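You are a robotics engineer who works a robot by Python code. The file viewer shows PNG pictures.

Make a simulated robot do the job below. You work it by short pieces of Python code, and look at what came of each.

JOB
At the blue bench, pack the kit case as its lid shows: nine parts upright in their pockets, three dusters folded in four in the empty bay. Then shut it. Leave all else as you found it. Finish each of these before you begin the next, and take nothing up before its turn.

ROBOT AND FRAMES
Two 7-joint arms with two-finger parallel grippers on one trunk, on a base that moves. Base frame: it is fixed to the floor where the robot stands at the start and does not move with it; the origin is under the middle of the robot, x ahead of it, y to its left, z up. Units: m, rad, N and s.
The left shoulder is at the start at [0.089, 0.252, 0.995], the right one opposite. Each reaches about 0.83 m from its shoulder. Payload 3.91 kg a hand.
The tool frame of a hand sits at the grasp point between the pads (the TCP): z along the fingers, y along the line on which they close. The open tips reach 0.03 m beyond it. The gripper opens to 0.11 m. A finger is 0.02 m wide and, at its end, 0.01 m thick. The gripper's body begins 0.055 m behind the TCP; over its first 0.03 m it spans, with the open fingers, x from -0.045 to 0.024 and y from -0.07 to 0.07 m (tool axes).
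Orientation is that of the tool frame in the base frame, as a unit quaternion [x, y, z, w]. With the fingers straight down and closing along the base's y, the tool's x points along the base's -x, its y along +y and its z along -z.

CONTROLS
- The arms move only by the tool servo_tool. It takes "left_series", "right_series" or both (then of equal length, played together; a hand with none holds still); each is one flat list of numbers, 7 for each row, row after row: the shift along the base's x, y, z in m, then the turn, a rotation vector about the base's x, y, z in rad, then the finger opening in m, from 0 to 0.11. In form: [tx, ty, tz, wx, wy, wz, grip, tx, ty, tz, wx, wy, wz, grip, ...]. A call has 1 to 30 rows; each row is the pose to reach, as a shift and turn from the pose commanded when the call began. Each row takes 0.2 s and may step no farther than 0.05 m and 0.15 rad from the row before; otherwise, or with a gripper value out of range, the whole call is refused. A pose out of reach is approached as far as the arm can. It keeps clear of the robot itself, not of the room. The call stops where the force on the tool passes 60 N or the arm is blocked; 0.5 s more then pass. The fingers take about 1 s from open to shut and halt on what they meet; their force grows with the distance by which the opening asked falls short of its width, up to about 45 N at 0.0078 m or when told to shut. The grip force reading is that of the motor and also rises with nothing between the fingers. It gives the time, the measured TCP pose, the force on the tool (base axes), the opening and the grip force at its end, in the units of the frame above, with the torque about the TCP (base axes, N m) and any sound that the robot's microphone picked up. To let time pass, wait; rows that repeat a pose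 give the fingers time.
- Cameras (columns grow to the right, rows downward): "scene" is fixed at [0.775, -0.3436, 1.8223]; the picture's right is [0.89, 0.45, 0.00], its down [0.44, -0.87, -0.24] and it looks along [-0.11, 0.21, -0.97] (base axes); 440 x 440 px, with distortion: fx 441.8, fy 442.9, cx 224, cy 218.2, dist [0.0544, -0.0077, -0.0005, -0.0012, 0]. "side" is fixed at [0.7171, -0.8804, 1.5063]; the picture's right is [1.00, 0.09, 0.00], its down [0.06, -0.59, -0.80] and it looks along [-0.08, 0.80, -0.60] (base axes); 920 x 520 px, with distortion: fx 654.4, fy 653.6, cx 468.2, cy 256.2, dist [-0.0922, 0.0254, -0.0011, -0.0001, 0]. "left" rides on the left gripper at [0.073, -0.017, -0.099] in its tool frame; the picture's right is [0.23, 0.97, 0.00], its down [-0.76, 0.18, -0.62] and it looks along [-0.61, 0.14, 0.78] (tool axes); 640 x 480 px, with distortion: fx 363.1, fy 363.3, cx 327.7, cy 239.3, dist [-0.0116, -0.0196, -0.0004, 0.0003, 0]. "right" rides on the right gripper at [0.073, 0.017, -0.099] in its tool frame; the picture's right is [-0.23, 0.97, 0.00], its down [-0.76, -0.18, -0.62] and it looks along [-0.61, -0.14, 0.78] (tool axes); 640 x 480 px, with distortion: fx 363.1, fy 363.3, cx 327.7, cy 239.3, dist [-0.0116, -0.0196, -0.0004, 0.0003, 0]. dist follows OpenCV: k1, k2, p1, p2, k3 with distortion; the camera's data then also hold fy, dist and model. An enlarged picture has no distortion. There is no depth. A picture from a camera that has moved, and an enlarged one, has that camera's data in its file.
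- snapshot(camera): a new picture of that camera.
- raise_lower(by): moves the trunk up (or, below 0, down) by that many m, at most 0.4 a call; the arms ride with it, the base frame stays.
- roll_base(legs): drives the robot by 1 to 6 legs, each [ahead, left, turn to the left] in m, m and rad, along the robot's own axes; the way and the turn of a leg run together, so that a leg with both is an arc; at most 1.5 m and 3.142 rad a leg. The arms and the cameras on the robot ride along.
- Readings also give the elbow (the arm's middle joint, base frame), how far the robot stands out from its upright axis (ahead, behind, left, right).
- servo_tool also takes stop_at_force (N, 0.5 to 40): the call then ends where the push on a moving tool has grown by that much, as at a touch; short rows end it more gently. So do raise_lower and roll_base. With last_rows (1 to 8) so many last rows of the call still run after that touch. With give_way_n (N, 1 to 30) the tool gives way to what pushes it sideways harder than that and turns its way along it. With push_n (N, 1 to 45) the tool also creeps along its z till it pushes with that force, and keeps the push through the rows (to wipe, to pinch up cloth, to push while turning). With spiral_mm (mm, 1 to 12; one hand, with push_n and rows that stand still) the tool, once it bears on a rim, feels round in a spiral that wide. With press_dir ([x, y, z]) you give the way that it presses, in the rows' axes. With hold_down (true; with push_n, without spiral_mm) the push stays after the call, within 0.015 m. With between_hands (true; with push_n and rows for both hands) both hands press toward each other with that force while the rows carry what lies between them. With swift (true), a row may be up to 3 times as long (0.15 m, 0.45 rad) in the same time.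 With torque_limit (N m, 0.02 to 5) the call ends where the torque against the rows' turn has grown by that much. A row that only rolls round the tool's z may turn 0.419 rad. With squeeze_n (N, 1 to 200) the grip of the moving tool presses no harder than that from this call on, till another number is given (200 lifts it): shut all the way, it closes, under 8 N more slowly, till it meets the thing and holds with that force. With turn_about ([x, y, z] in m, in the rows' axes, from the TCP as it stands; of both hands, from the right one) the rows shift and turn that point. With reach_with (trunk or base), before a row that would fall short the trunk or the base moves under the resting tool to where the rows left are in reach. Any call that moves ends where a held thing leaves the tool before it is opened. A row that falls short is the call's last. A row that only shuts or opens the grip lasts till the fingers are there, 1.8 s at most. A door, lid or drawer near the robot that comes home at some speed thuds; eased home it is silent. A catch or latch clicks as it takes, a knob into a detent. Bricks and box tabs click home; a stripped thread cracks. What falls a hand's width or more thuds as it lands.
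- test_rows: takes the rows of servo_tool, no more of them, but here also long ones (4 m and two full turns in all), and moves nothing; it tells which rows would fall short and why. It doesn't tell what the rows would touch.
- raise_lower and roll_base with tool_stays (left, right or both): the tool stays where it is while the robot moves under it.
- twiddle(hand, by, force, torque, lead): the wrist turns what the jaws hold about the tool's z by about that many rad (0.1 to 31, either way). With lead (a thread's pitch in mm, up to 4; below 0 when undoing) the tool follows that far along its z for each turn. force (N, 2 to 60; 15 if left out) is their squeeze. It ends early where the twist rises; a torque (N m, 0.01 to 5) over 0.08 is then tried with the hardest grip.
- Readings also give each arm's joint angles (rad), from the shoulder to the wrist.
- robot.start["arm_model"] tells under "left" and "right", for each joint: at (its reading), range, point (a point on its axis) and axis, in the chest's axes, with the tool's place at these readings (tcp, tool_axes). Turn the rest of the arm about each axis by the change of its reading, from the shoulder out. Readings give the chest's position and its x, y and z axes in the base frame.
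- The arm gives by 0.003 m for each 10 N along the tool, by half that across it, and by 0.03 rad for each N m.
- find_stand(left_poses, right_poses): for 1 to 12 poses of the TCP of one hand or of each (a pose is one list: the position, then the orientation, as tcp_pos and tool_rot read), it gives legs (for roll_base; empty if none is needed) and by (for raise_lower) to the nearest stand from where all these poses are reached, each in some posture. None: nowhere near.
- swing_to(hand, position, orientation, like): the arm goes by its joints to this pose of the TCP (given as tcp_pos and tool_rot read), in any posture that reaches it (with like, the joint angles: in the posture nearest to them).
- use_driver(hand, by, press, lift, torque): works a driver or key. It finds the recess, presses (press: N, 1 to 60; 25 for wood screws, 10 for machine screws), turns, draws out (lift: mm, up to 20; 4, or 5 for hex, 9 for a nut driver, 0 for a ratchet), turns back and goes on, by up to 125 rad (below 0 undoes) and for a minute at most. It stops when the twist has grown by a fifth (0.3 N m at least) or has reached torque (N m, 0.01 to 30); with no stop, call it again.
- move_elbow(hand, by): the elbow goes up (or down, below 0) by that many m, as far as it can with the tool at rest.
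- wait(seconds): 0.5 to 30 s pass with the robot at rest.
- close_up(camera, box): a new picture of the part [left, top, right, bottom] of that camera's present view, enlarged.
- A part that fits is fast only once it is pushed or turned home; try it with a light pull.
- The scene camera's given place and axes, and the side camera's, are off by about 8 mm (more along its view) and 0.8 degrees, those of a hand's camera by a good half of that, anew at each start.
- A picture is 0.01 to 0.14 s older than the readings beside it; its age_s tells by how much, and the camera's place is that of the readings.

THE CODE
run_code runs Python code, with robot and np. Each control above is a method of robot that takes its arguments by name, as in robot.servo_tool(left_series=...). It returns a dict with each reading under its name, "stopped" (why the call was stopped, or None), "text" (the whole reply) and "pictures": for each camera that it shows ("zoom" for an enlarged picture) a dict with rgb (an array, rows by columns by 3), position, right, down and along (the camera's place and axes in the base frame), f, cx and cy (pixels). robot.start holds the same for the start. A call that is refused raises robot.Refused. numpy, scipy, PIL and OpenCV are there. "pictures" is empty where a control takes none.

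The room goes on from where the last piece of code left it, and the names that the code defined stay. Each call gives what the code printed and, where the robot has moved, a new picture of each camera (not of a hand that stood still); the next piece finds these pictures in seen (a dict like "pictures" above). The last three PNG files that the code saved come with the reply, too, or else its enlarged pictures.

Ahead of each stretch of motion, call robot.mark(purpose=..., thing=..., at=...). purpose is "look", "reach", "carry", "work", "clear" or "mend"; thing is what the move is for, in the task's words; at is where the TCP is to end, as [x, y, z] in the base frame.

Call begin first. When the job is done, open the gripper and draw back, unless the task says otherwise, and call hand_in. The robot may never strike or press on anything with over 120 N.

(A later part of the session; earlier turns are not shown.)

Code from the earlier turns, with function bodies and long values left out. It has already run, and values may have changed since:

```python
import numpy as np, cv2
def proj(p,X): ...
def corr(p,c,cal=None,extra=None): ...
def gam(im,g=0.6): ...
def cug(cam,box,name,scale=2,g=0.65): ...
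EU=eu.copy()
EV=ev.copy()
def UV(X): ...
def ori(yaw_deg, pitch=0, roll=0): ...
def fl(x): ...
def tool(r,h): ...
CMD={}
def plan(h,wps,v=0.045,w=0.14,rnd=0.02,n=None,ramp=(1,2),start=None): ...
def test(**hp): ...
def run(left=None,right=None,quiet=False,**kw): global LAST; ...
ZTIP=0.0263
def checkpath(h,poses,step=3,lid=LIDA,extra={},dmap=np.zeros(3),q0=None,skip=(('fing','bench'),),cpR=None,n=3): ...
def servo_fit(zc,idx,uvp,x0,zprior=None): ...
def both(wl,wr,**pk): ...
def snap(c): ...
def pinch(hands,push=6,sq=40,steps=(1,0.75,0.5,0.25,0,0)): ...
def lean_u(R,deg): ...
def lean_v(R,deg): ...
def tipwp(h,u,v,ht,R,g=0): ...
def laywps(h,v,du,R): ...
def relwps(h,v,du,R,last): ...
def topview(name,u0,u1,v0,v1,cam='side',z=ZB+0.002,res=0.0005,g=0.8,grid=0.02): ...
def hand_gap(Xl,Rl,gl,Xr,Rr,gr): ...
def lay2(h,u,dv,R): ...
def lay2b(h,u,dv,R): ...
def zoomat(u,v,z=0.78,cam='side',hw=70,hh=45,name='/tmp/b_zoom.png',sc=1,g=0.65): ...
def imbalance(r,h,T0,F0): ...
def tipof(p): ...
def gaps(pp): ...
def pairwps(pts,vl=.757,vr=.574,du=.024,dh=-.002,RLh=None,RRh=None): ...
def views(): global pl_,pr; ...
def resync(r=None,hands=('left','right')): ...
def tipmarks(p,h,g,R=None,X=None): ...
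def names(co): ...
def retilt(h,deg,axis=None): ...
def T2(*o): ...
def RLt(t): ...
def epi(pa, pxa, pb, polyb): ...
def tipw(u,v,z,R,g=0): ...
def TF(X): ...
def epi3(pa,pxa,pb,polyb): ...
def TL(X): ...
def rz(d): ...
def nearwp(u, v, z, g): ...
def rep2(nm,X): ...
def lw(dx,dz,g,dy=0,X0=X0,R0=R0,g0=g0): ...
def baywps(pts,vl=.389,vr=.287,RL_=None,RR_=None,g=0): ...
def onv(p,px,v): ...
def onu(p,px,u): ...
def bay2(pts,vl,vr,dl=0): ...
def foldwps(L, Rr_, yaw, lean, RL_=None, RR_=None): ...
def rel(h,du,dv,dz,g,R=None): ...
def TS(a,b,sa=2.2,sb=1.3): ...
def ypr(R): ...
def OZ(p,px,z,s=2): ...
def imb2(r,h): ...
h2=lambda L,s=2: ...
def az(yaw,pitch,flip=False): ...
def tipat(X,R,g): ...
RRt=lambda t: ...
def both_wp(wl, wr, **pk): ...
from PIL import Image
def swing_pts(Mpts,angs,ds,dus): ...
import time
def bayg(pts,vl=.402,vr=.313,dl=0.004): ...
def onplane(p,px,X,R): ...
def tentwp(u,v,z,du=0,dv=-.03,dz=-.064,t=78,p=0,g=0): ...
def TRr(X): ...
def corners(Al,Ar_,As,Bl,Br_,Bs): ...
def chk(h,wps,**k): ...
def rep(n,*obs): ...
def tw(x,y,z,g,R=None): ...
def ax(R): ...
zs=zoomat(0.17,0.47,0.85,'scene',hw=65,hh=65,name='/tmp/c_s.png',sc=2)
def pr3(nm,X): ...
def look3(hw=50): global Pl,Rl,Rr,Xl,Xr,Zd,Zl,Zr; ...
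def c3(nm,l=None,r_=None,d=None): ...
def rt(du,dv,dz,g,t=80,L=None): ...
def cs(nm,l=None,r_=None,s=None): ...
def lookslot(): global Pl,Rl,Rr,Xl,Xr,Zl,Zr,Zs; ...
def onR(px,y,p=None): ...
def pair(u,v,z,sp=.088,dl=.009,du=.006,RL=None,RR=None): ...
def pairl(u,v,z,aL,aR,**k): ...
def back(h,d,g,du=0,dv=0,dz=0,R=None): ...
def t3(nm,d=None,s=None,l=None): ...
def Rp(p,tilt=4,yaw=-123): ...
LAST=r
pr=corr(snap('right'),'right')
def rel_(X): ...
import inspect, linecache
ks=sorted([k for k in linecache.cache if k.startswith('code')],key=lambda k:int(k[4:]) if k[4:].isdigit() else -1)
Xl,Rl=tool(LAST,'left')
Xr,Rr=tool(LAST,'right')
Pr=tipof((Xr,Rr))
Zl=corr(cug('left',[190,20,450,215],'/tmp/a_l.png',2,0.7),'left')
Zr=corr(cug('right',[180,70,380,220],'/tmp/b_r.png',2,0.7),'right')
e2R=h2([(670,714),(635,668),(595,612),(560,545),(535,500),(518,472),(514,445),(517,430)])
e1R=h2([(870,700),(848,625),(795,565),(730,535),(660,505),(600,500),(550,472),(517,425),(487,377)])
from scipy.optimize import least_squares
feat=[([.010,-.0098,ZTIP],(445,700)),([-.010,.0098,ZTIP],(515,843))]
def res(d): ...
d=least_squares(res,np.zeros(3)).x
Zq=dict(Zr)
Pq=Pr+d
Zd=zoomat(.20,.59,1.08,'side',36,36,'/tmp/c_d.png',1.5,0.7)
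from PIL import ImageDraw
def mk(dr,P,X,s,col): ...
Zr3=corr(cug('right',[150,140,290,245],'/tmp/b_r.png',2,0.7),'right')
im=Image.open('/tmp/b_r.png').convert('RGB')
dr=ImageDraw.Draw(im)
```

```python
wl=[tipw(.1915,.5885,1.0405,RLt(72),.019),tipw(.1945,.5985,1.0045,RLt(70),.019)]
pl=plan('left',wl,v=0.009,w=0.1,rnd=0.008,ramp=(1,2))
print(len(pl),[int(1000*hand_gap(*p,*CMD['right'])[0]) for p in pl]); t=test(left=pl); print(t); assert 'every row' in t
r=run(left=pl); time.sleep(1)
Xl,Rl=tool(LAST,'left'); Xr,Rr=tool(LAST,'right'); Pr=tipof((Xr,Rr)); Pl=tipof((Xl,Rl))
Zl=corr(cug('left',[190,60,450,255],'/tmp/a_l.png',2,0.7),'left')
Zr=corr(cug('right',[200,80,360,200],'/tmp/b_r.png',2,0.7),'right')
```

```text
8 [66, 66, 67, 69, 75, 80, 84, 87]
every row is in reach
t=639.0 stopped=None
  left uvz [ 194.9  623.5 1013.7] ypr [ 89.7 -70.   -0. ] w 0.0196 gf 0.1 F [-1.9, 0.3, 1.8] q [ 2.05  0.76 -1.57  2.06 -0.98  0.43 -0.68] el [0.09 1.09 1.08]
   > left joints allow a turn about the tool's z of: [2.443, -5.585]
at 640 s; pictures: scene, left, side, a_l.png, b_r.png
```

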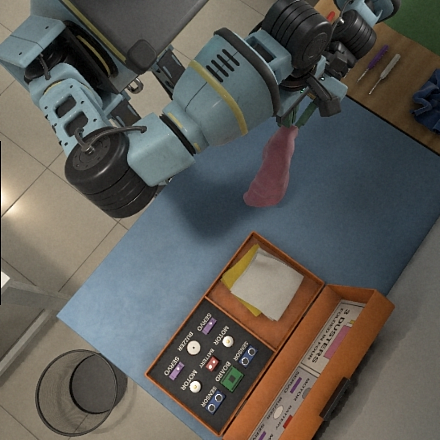

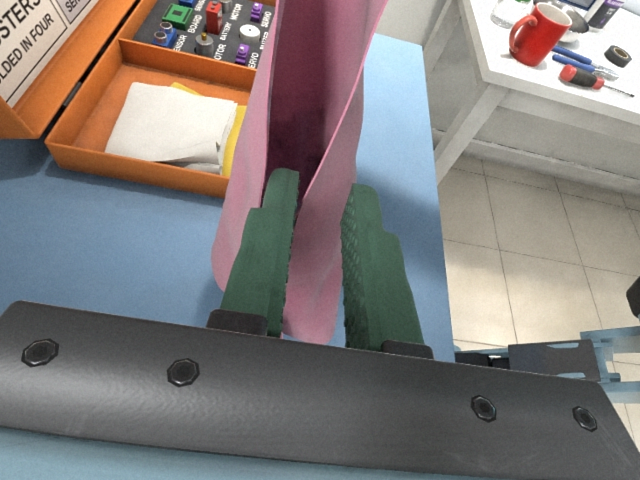

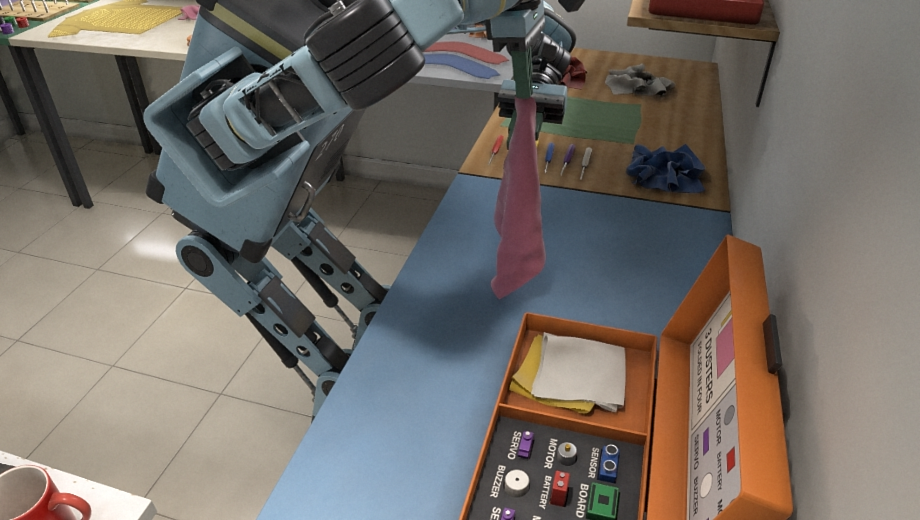

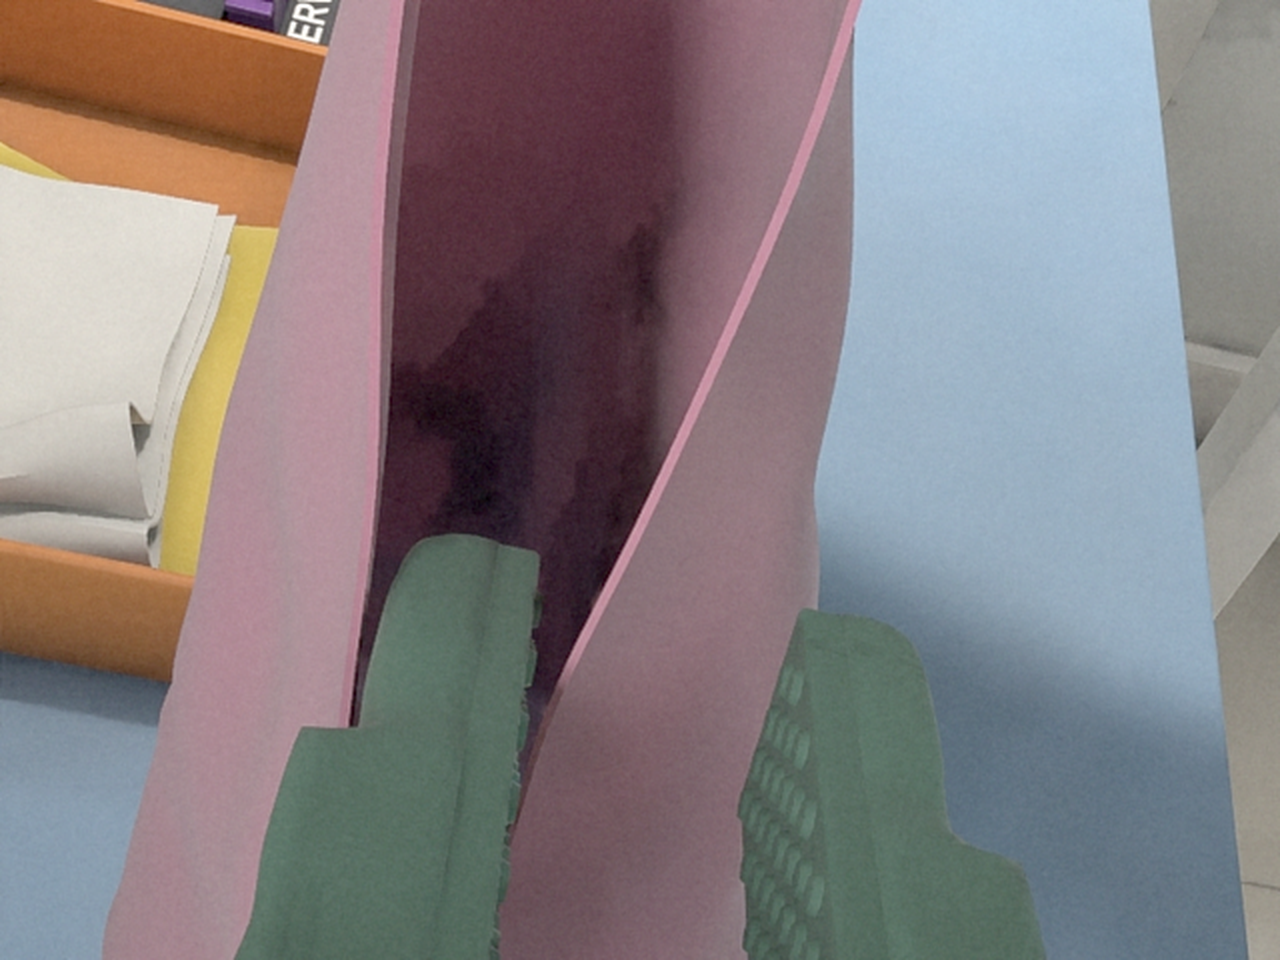

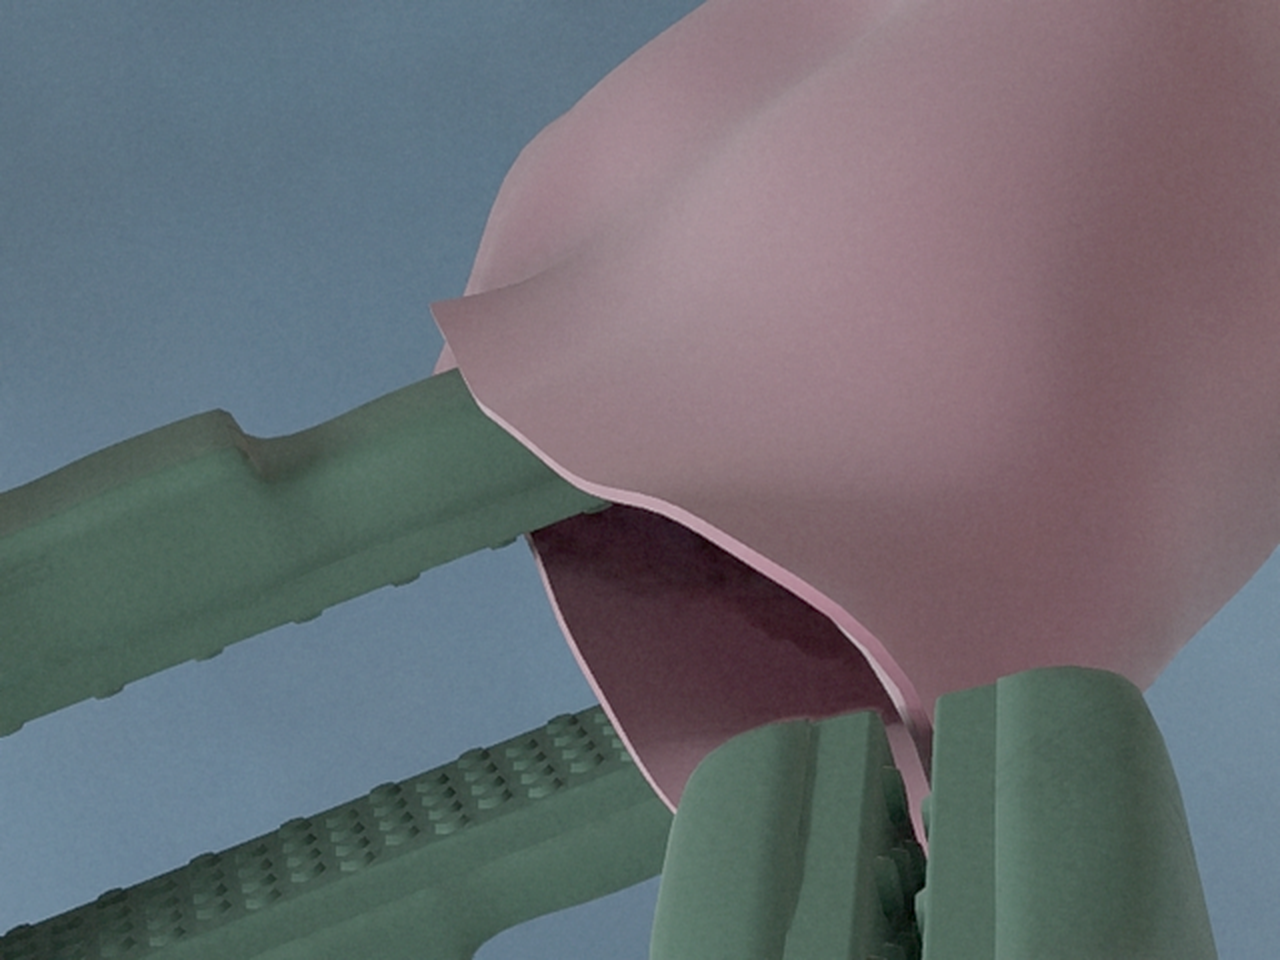

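```python
d=.0025*EU*-1+(-.002)*EV+np.array([0,0,-.006])
for d in (np.array([0,0,-.006])-.002*EV+.0015*EU,):
    Zq=dict(Zr); Zq['position']=np.array(Zr['position'])+d; Pq=Pr+d
    print('tip pred',np.round(proj(Zq,[Xl+Rl.apply([.01,-.0098,ZTIP])])[0]*2), np.round(proj(Zq,[Xl+Rl.apply([.01,-.0098,ZTIP-.03])])[0]*2))
    e2R=h2([(675,813),(640,765),(605,705),(570,630),(545,575),(531,535),(515,480)])
    for p in h2([(855,0),(800,165),(745,300),(680,450),(620,570),(565,680),(535,770),(512,840)]):
        X=epi3(Zl,p,Zq,e2R); print('E2',np.round((UV(X)-UV(Pq))*1000),round(1000*np.linalg.norm(X-Pq)),TL(X),np.round(proj(Zq,[X])[0]*2))
```

```text
tip pred [652. 496.] [298. 628.]
E2 [-11.  26. -48.] 56 [56.1 -0.4 15.5] [676. 816.]
E2 [-10.  29. -57.] 65 [46.7 -0.8 15.3] [646. 773.]
E2 [ -9.  32. -65.] 73 [37.9 -2.  15.2] [617. 725.]
E2 [ -7.  36. -76.] 84 [26.9 -3.6 15.4] [587. 666.]
E2 [ -5.  39. -85.] 94 [17.  -5.7 15.8] [561. 610.]
E2 [ -3.  42. -95.] 104 [ 6.8 -7.7 16.3] [538. 556.]
E2 [  -3.   44. -103.] 113 [-2.2 -8.3 17. ] [527. 523.]
E2 [  -2.   46. -111.] 120 [-9.9 -8.8 17.7] [520. 496.]
at 640 s; pictures: none, as the robot has not moved
```

```python
a=back('left',-.0045,.018,du=.0005); b=back('left',-.0045,.010,du=.003); c=back('left',-.0045,0,du=.005)
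r=run(left=[a,b,c,c,c,c],squeeze_n=40); time.sleep(.5)
Xl,Rl=tool(LAST,'left'); Xr,Rr=tool(LAST,'right'); Pr=tipof((Xr,Rr)); Pl=tipof((Xl,Rl))
Zl=corr(cug('left',[190,60,450,255],'/tmp/a_l.png',2,0.7),'left')
Zr=corr(cug('right',[200,80,360,200],'/tmp/b_r.png',2,0.7),'right')
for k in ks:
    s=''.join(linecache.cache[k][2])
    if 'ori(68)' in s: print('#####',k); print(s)
```

```text
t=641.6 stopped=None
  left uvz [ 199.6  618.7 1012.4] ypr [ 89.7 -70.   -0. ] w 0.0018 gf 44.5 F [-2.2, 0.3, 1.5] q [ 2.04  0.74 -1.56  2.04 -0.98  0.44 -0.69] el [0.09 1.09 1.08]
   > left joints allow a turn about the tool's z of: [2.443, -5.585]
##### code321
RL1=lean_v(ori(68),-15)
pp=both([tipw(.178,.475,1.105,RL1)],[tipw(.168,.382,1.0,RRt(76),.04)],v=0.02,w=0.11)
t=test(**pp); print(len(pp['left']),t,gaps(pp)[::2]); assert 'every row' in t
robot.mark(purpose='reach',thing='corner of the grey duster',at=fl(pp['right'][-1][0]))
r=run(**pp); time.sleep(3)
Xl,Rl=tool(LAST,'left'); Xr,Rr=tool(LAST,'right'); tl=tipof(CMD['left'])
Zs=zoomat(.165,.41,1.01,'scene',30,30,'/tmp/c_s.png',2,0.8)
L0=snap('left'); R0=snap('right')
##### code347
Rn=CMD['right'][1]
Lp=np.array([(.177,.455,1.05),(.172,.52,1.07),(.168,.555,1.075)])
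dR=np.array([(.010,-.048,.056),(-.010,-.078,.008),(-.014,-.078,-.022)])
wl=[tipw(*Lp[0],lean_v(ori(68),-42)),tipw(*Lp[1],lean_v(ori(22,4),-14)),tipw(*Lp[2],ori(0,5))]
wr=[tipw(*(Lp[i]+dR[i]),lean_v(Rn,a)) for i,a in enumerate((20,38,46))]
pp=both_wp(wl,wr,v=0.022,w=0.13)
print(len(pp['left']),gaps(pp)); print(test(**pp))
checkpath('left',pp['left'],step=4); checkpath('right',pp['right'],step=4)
at 642 s; pictures: scene, left, side, a_l.png, b_r.png
```

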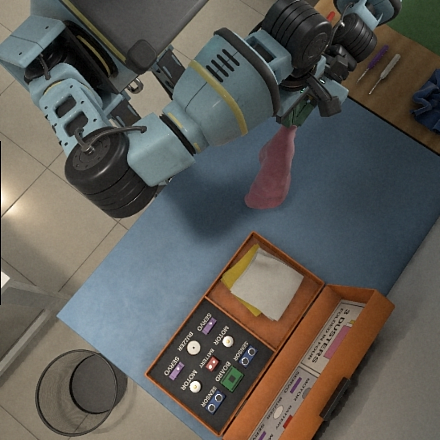

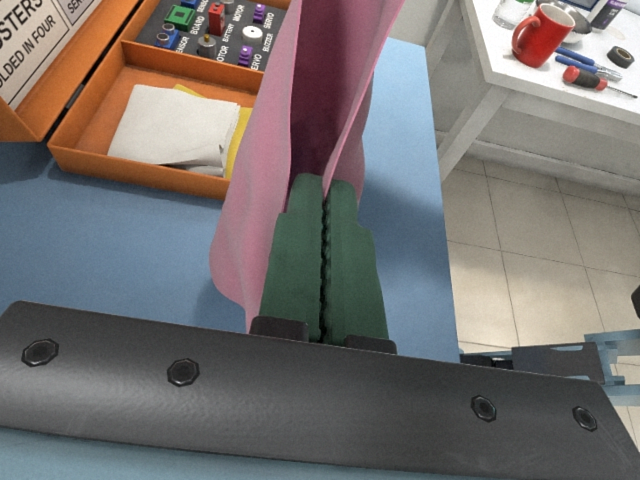

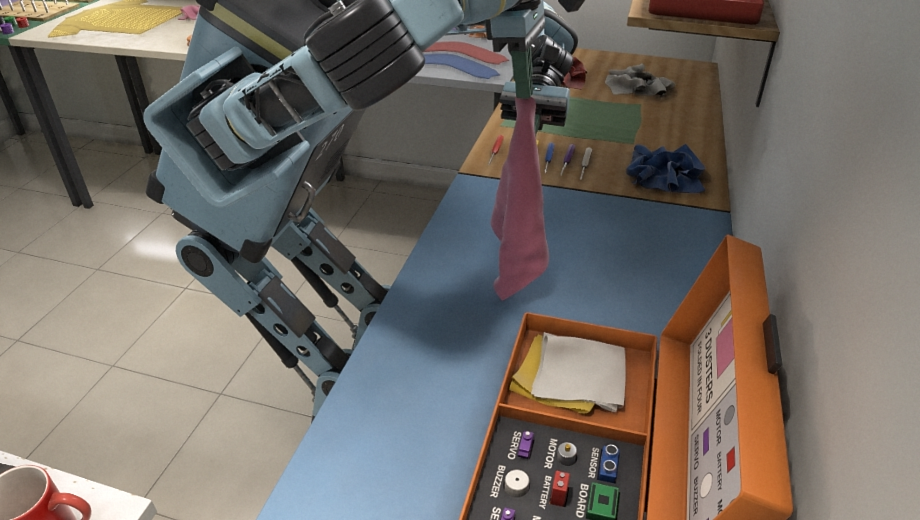

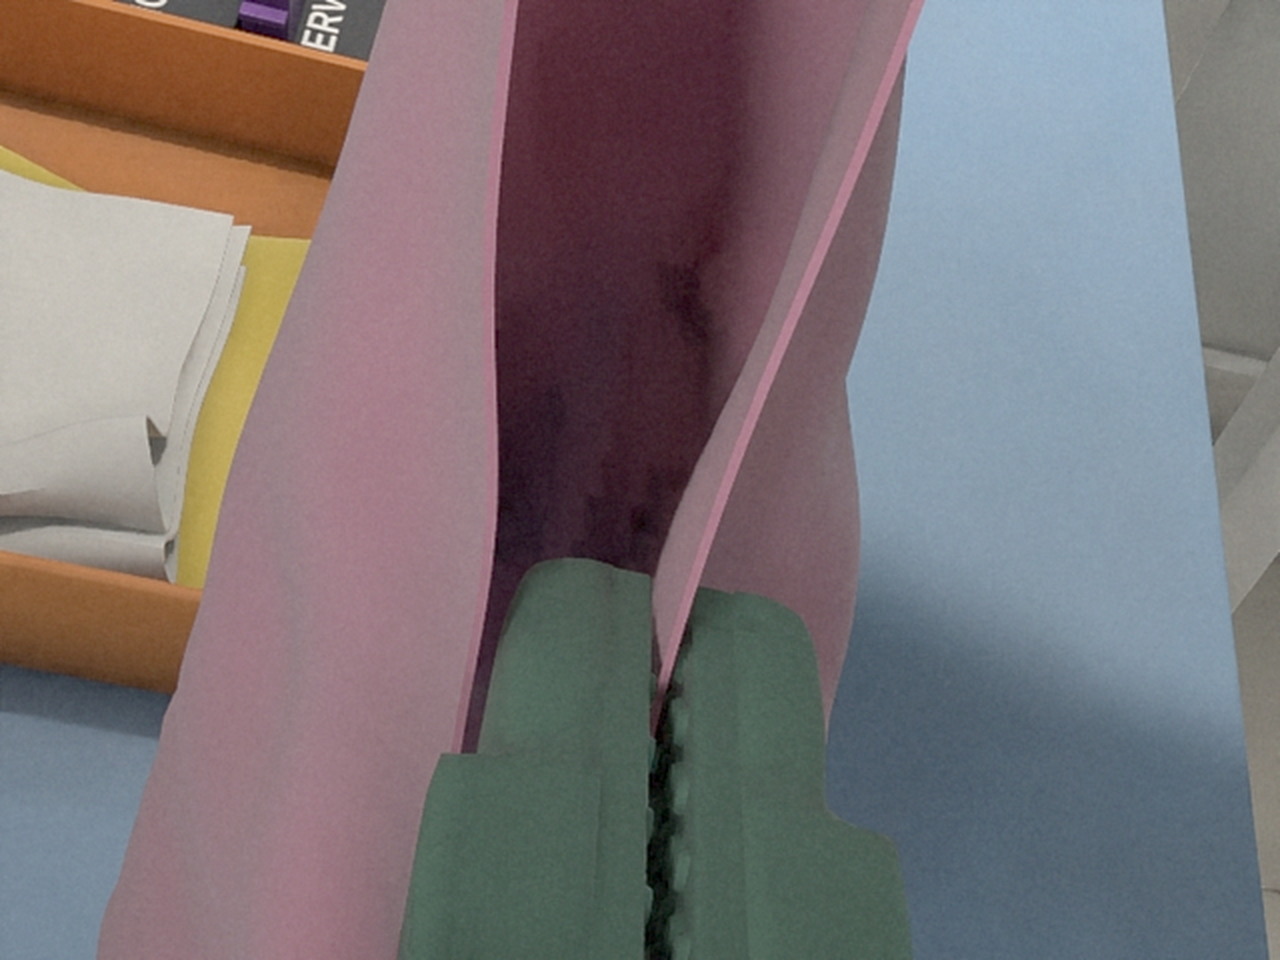

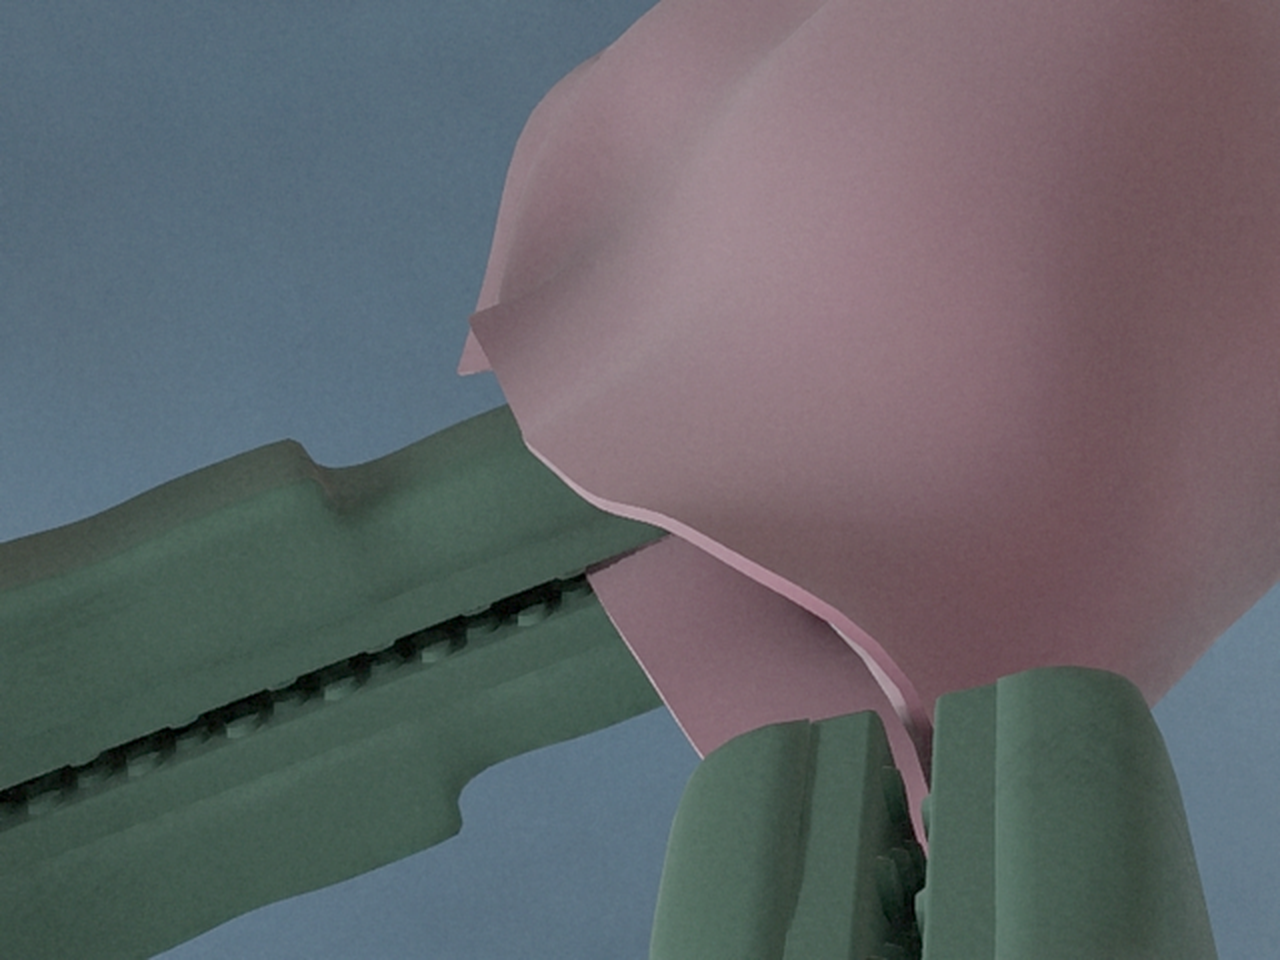

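```python
def edge_len(pl,pr):
    a=tipof(pl)+pl[1].apply([.010,0,-.013]); ta=pl[1].apply([1,0,0])
    b=tipof(pr)+np.array([0,0,-.006])+pr[1].apply([-.010,0,-.001]); tb=pr[1].apply([-.707,0,.707])
    D=np.linalg.norm(b-a); k=0.022
    s=np.linspace(0,1,60)[:,None]; C=(1-s)**3*a+3*(1-s)**2*s*(a+k*ta)+3*(1-s)*s**2*(b+k*tb)+s**3*b
    return int(1000*D),int(1000*np.linalg.norm(np.diff(C,axis=0),axis=1).sum())
print(edge_len(CMD['left'],CMD['right']))
Lp=[(.190,.625,1.045),(.175,.675,1.080),(.165,.705,1.090)]
RLs=[lean_v(ori(68),-42),lean_v(ori(36,2),-16),ori(14,-4)]
AL=[(.086,-.024,-.004),(.056,-.044,.012),(.034,-.052,.036)]
RRs=[lean_v(ori(-200,-5),25),lean_v(ori(-222,-2),50),lean_v(ori(-238),66)]
wl=[tipw(*p,R) for p,R in zip(Lp,RLs)]
wr=[tipat(tipof(l)+l[1].apply(a)+np.array([0,0,.006]),R,0) for l,a,R in zip(wl,AL,RRs)]
print([np.round(UV(tipof(w))*1000) for w in wr])
pp=both_wp(wl,wr,v=0.02,w=0.11)
print(len(pp['left']),gaps(pp)); print([edge_len(a,b) for a,b in zip(pp['left'],pp['right'])]); print(test(**pp))
checkpath('left',pp['left'],step=4); checkpath('right',pp['right'],step=4)
```

```text
(102, 103)
[array([ 180.,  562., 1113.]), array([ 156.,  606., 1091.]), array([ 142.,  646., 1062.])]
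18 [(79, 114), (72, 108), (65, 103), (60, 99), (58, 96), (55, 92), (51, 89), (47, 84), (46, 80), (49, 77), (54, 74), (54, 73), (52, 71), (49, 69), (46, 68), (45, 67), (46, 68), (46, 69)]
[(98, 99), (92, 94), (87, 90), (84, 86), (81, 84), (79, 82), (76, 79), (72, 75), (69, 73), (67, 71), (65, 70), (65, 70), (65, 70), (64, 70), (65, 71), (66, 73), (68, 75), (69, 76)]
every row is in reach
0 [ 199.  622. 1018.] e0.000 m0.47 el [0.09 1.09 1.1 ] [('fore-shelf', 90), ('wrist-shelf', 101), ('elbow-shelf', 131)]
4 [ 192.  638. 1055.] e0.000 m0.51 el [0.09 1.07 1.17] [('fore-shelf', 97), ('wrist-shelf', 115), ('elbow-shelf', 131)]
8 [ 184.  660. 1083.] e0.000 m0.46 el [0.09 1.05 1.21] [('fore-shelf', 115), ('elbow-shelf', 137), ('wrist-shelf', 143)]
12 [ 174.  682. 1105.] e0.000 m0.36 el [0.09 1.02 1.24] [('fore-shelf', 145), ('elbow-shelf', 155), ('body-shelf', 180)]
16 [ 168.  703. 1115.] e0.000 m0.34 el [0.09 1.   1.25] [('fore-shelf', 148), ('elbow-shelf', 153), ('body-shelf', 180)]
17 [ 167.  705. 1116.] e0.000 m0.31 el [0.09 1.   1.25] [('fore-shelf', 149), ('elbow-shelf', 153), ('body-shelf', 178)]
0 [ 199.  564. 1144.] e0.000 m0.31 el [0.09 0.27 1.26] [('body-shelf', 285), ('cam-wall', 299), ('upper-bench', 317)]
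4 [ 183.  554. 1139.] e0.000 m0.38 el [0.07 0.21 1.23] [('upper-bench', 317), ('cam-wall', 317), ('body-shelf', 322)]
8 [ 169.  566. 1126.] e0.000 m0.47 el [0.07 0.18 1.2 ] [('upper-bench', 316), ('cam-lid', 320), ('fing-shelf', 329)]
12 [ 155.  587. 1107.] e0.000 m0.38 el [0.06 0.16 1.17] [('cam-case', 308), ('upper-bench', 310), ('cam-lid', 312)]
16 [ 144.  618. 1077.] e0.000 m0.28 el [0.06 0.15 1.13] [('cam-case', 244), ('cam-bench', 263), ('body-bench', 289)]
17 [ 142.  622. 1073.] e0.000 m0.27 el [0.06 0.15 1.12] [('cam-case', 239), ('cam-bench', 255), ('body-bench', 284)]
at 642 s; pictures: scene, side
```

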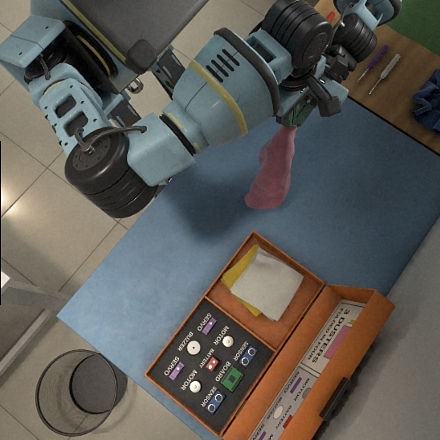

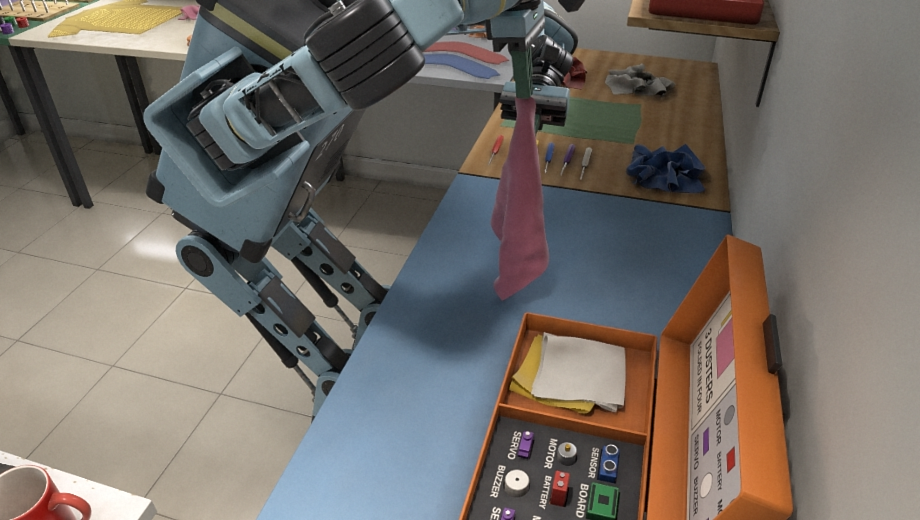

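```python
AL=[(.088,-.024,-.004),(.060,-.046,.010)]
wl=[tipw(*p,R) for p,R in zip(Lp[:2],RLs[:2])]
wr=[tipat(tipof(l)+l[1].apply(a)+np.array([0,0,.006]),R,0) for l,a,R in zip(wl,AL,RRs)]
pp=both_wp(wl,wr,v=0.02,w=0.11)
print(len(pp['left']),[edge_len(a,b)[1] for a,b in zip(pp['left'],pp['right'])]); t=test(**pp); assert 'every row' in t
robot.mark(purpose='work',thing='pink duster',at=fl(wl[-1][0]))
r=run(**pp); time.sleep(2)
def views(u,v,z,hw=90):
    global pl,pr,zs
    pl=snap('left'); pr=snap('right')
    for c,p in (('left',pl),('right',pr)):
        Image.fromarray(gam(p['rgb'],0.8)).resize((1280,960),Image.LANCZOS).save('/tmp/a_%s.png'%c)
    zs=zoomat(u,v,z,'side',hw=hw,hh=hw,name='/tmp/c_s.png')
views(.17,.66,.95)
```

```text
14 [100, 95, 91, 88, 86, 84, 81, 78, 76, 74, 74, 73, 74, 74]
t=645.7 stopped=None
  left uvz [ 174.3  681.9 1105.4] ypr [ 35.3  -7.5 -13. ] w 0.0018 gf 44.5 F [0.0, -0.3, 0.1] q [ 2.62  0.52 -1.58  1.88 -1.04  1.41 -1.13] el [0.09 1.02 1.25]
  right uvz [ 152.1  583.  1108.7] ypr [148.5  29.5 -41.1] w 0.0014 gf 45.5 F [-0.9, -0.5, -0.2] q [ 2.39  0.84 -1.44  2.15 -1.04  0.91  2.05] el [0.05 0.15 1.17]
   > left joints allow a turn about the tool's z of: [1.92, -4.363] | right joints allow a turn about the tool's z of: [1.396, -5.236]
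at 647 s; pictures: scene, right, left, side, a_left.png, a_right.png, c_s.png
```

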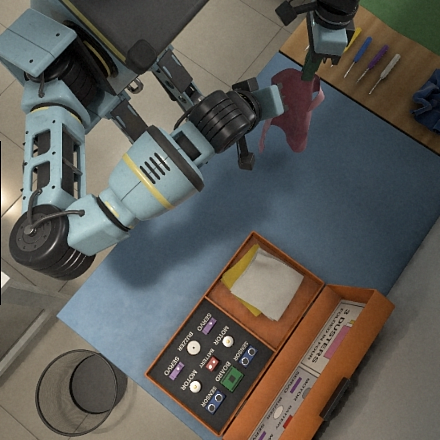

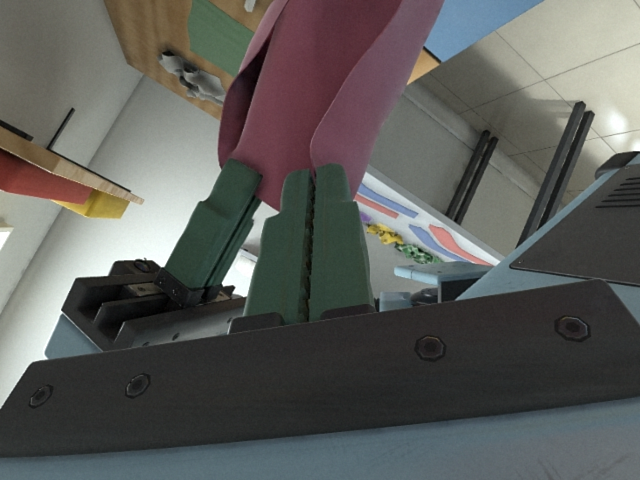

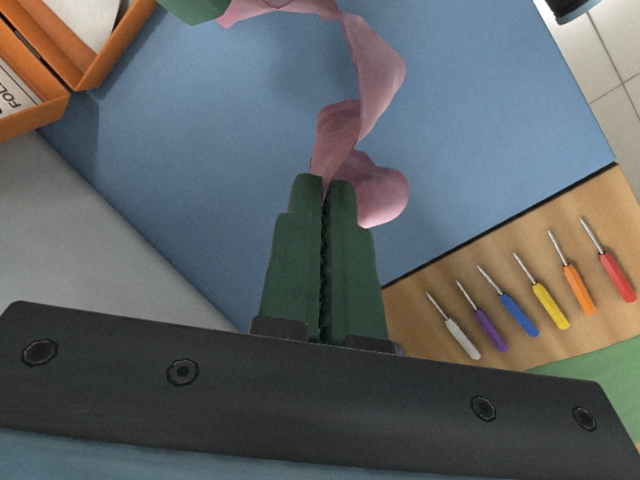

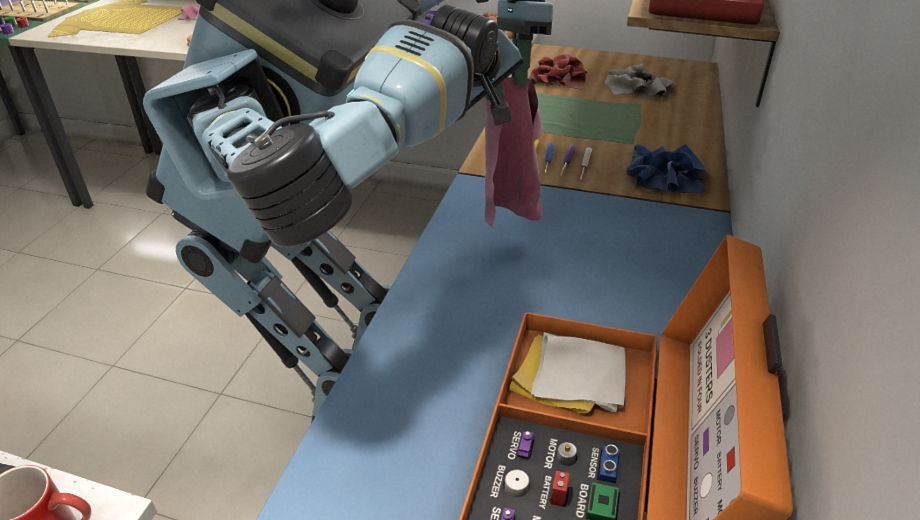

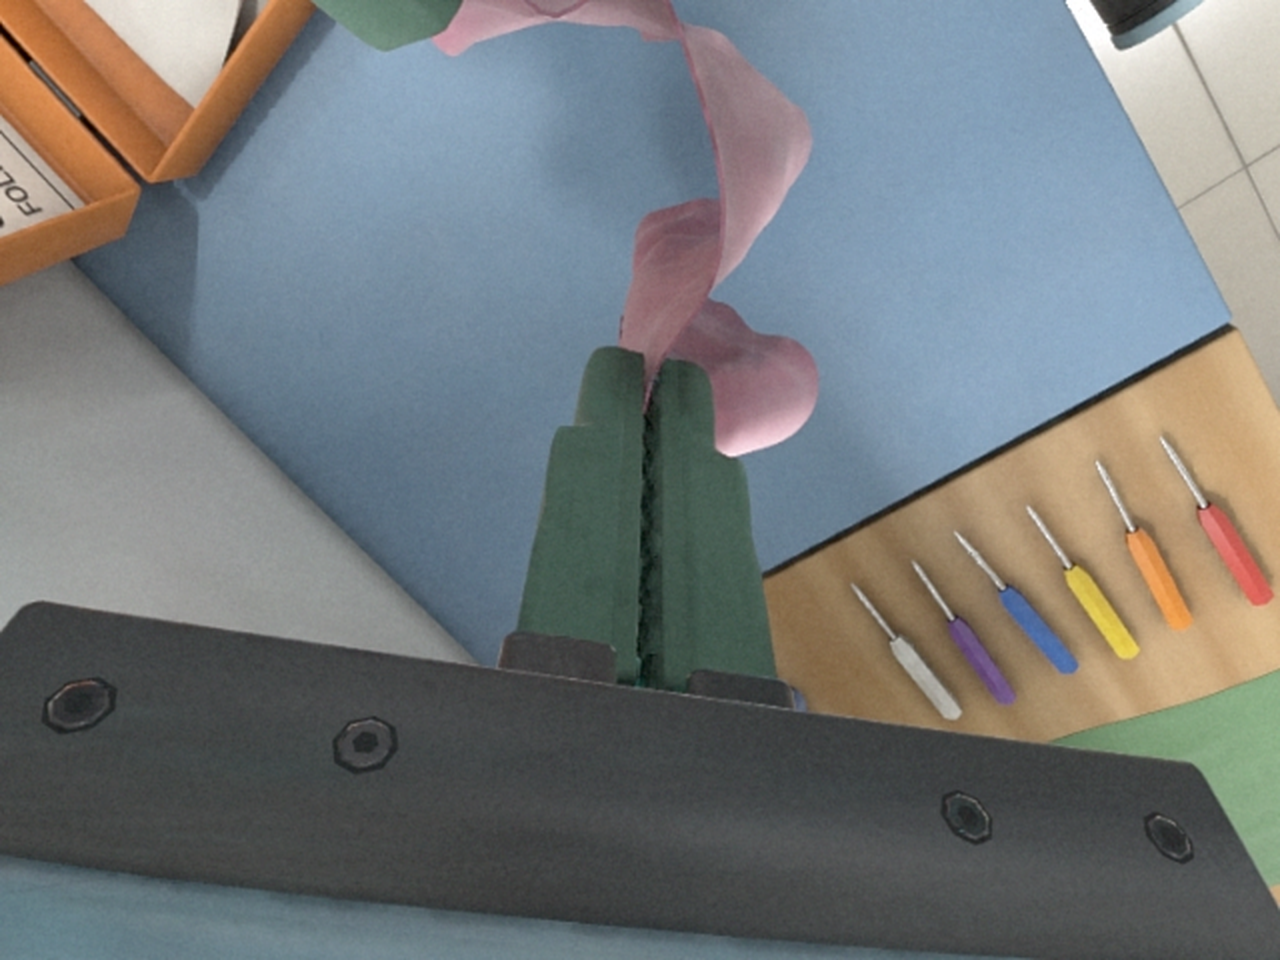

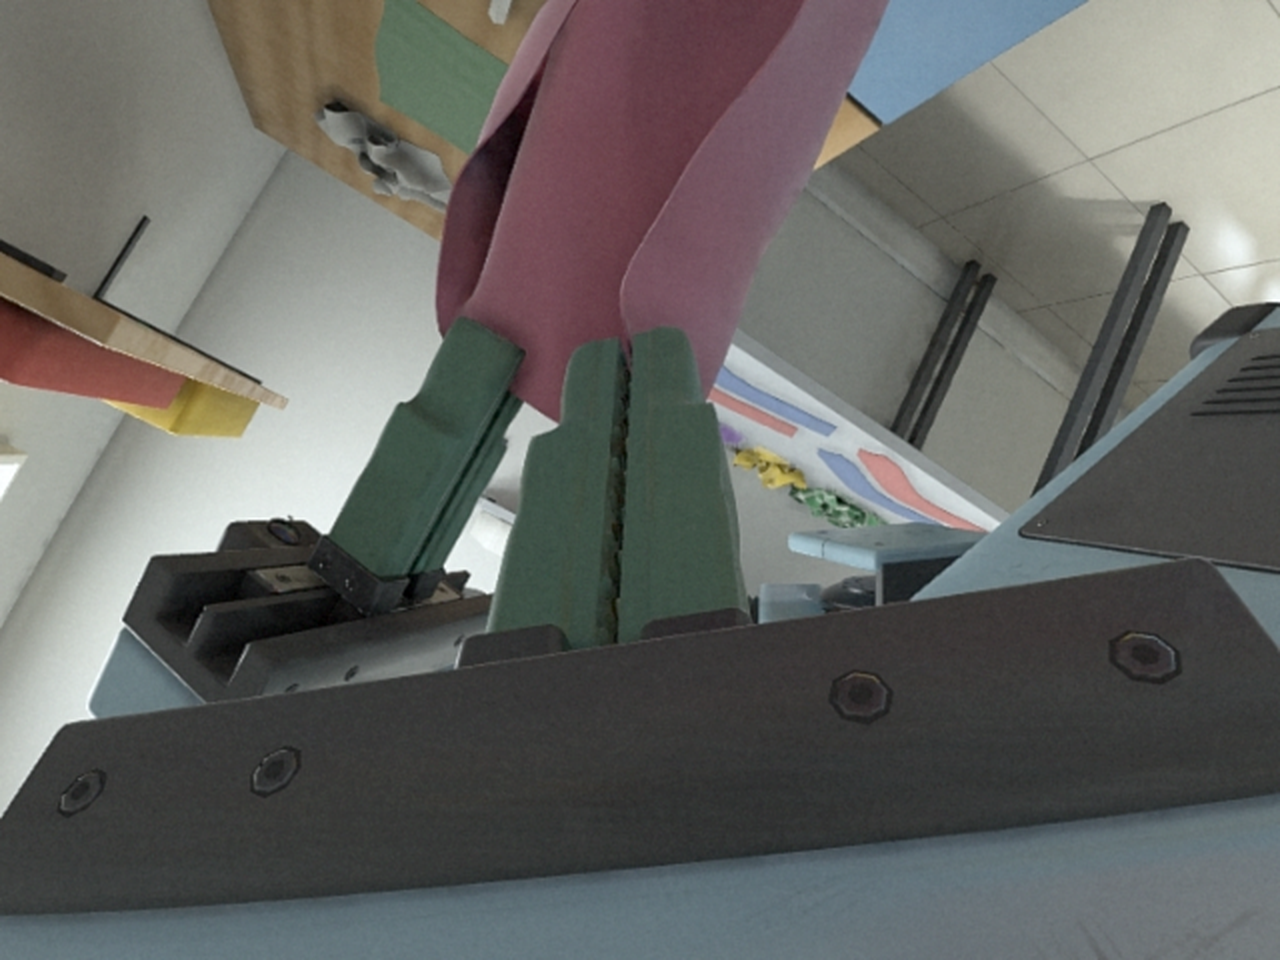

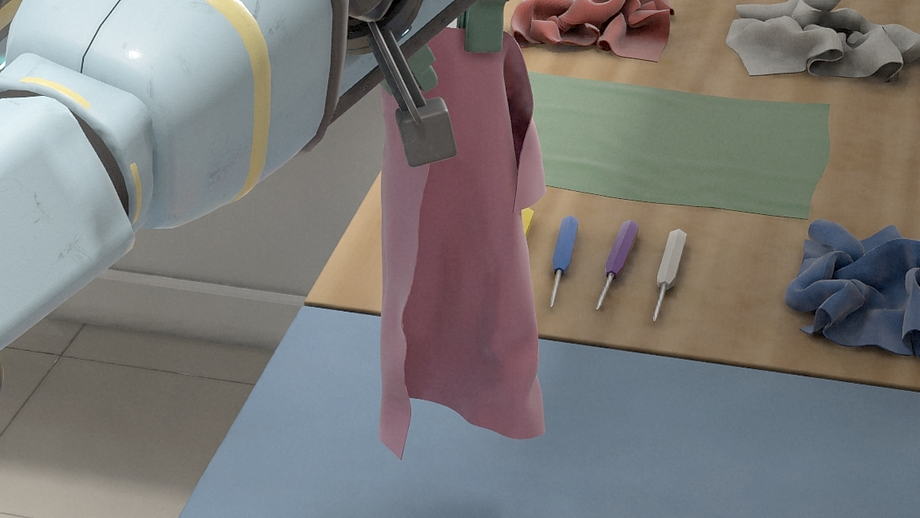

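```python
Xl,Rl=tool(LAST,'left'); Xr,Rr=tool(LAST,'right'); Pr=tipof((Xr,Rr)); Pl=tipof((Xl,Rl))
Zs=zoomat(.175,.66,1.0,'scene',55,55,'/tmp/c_s.png',2,0.7)
Zd=zoomat(.185,.66,1.02,'side',45,45,'/tmp/b_d.png',1.3,0.7)
Zl=corr(cug('left',[270,60,450,240],'/tmp/a_l.png',2,0.8),'left')
```

```text
at 647 s; pictures: c_s.png, b_d.png, a_l.png
```

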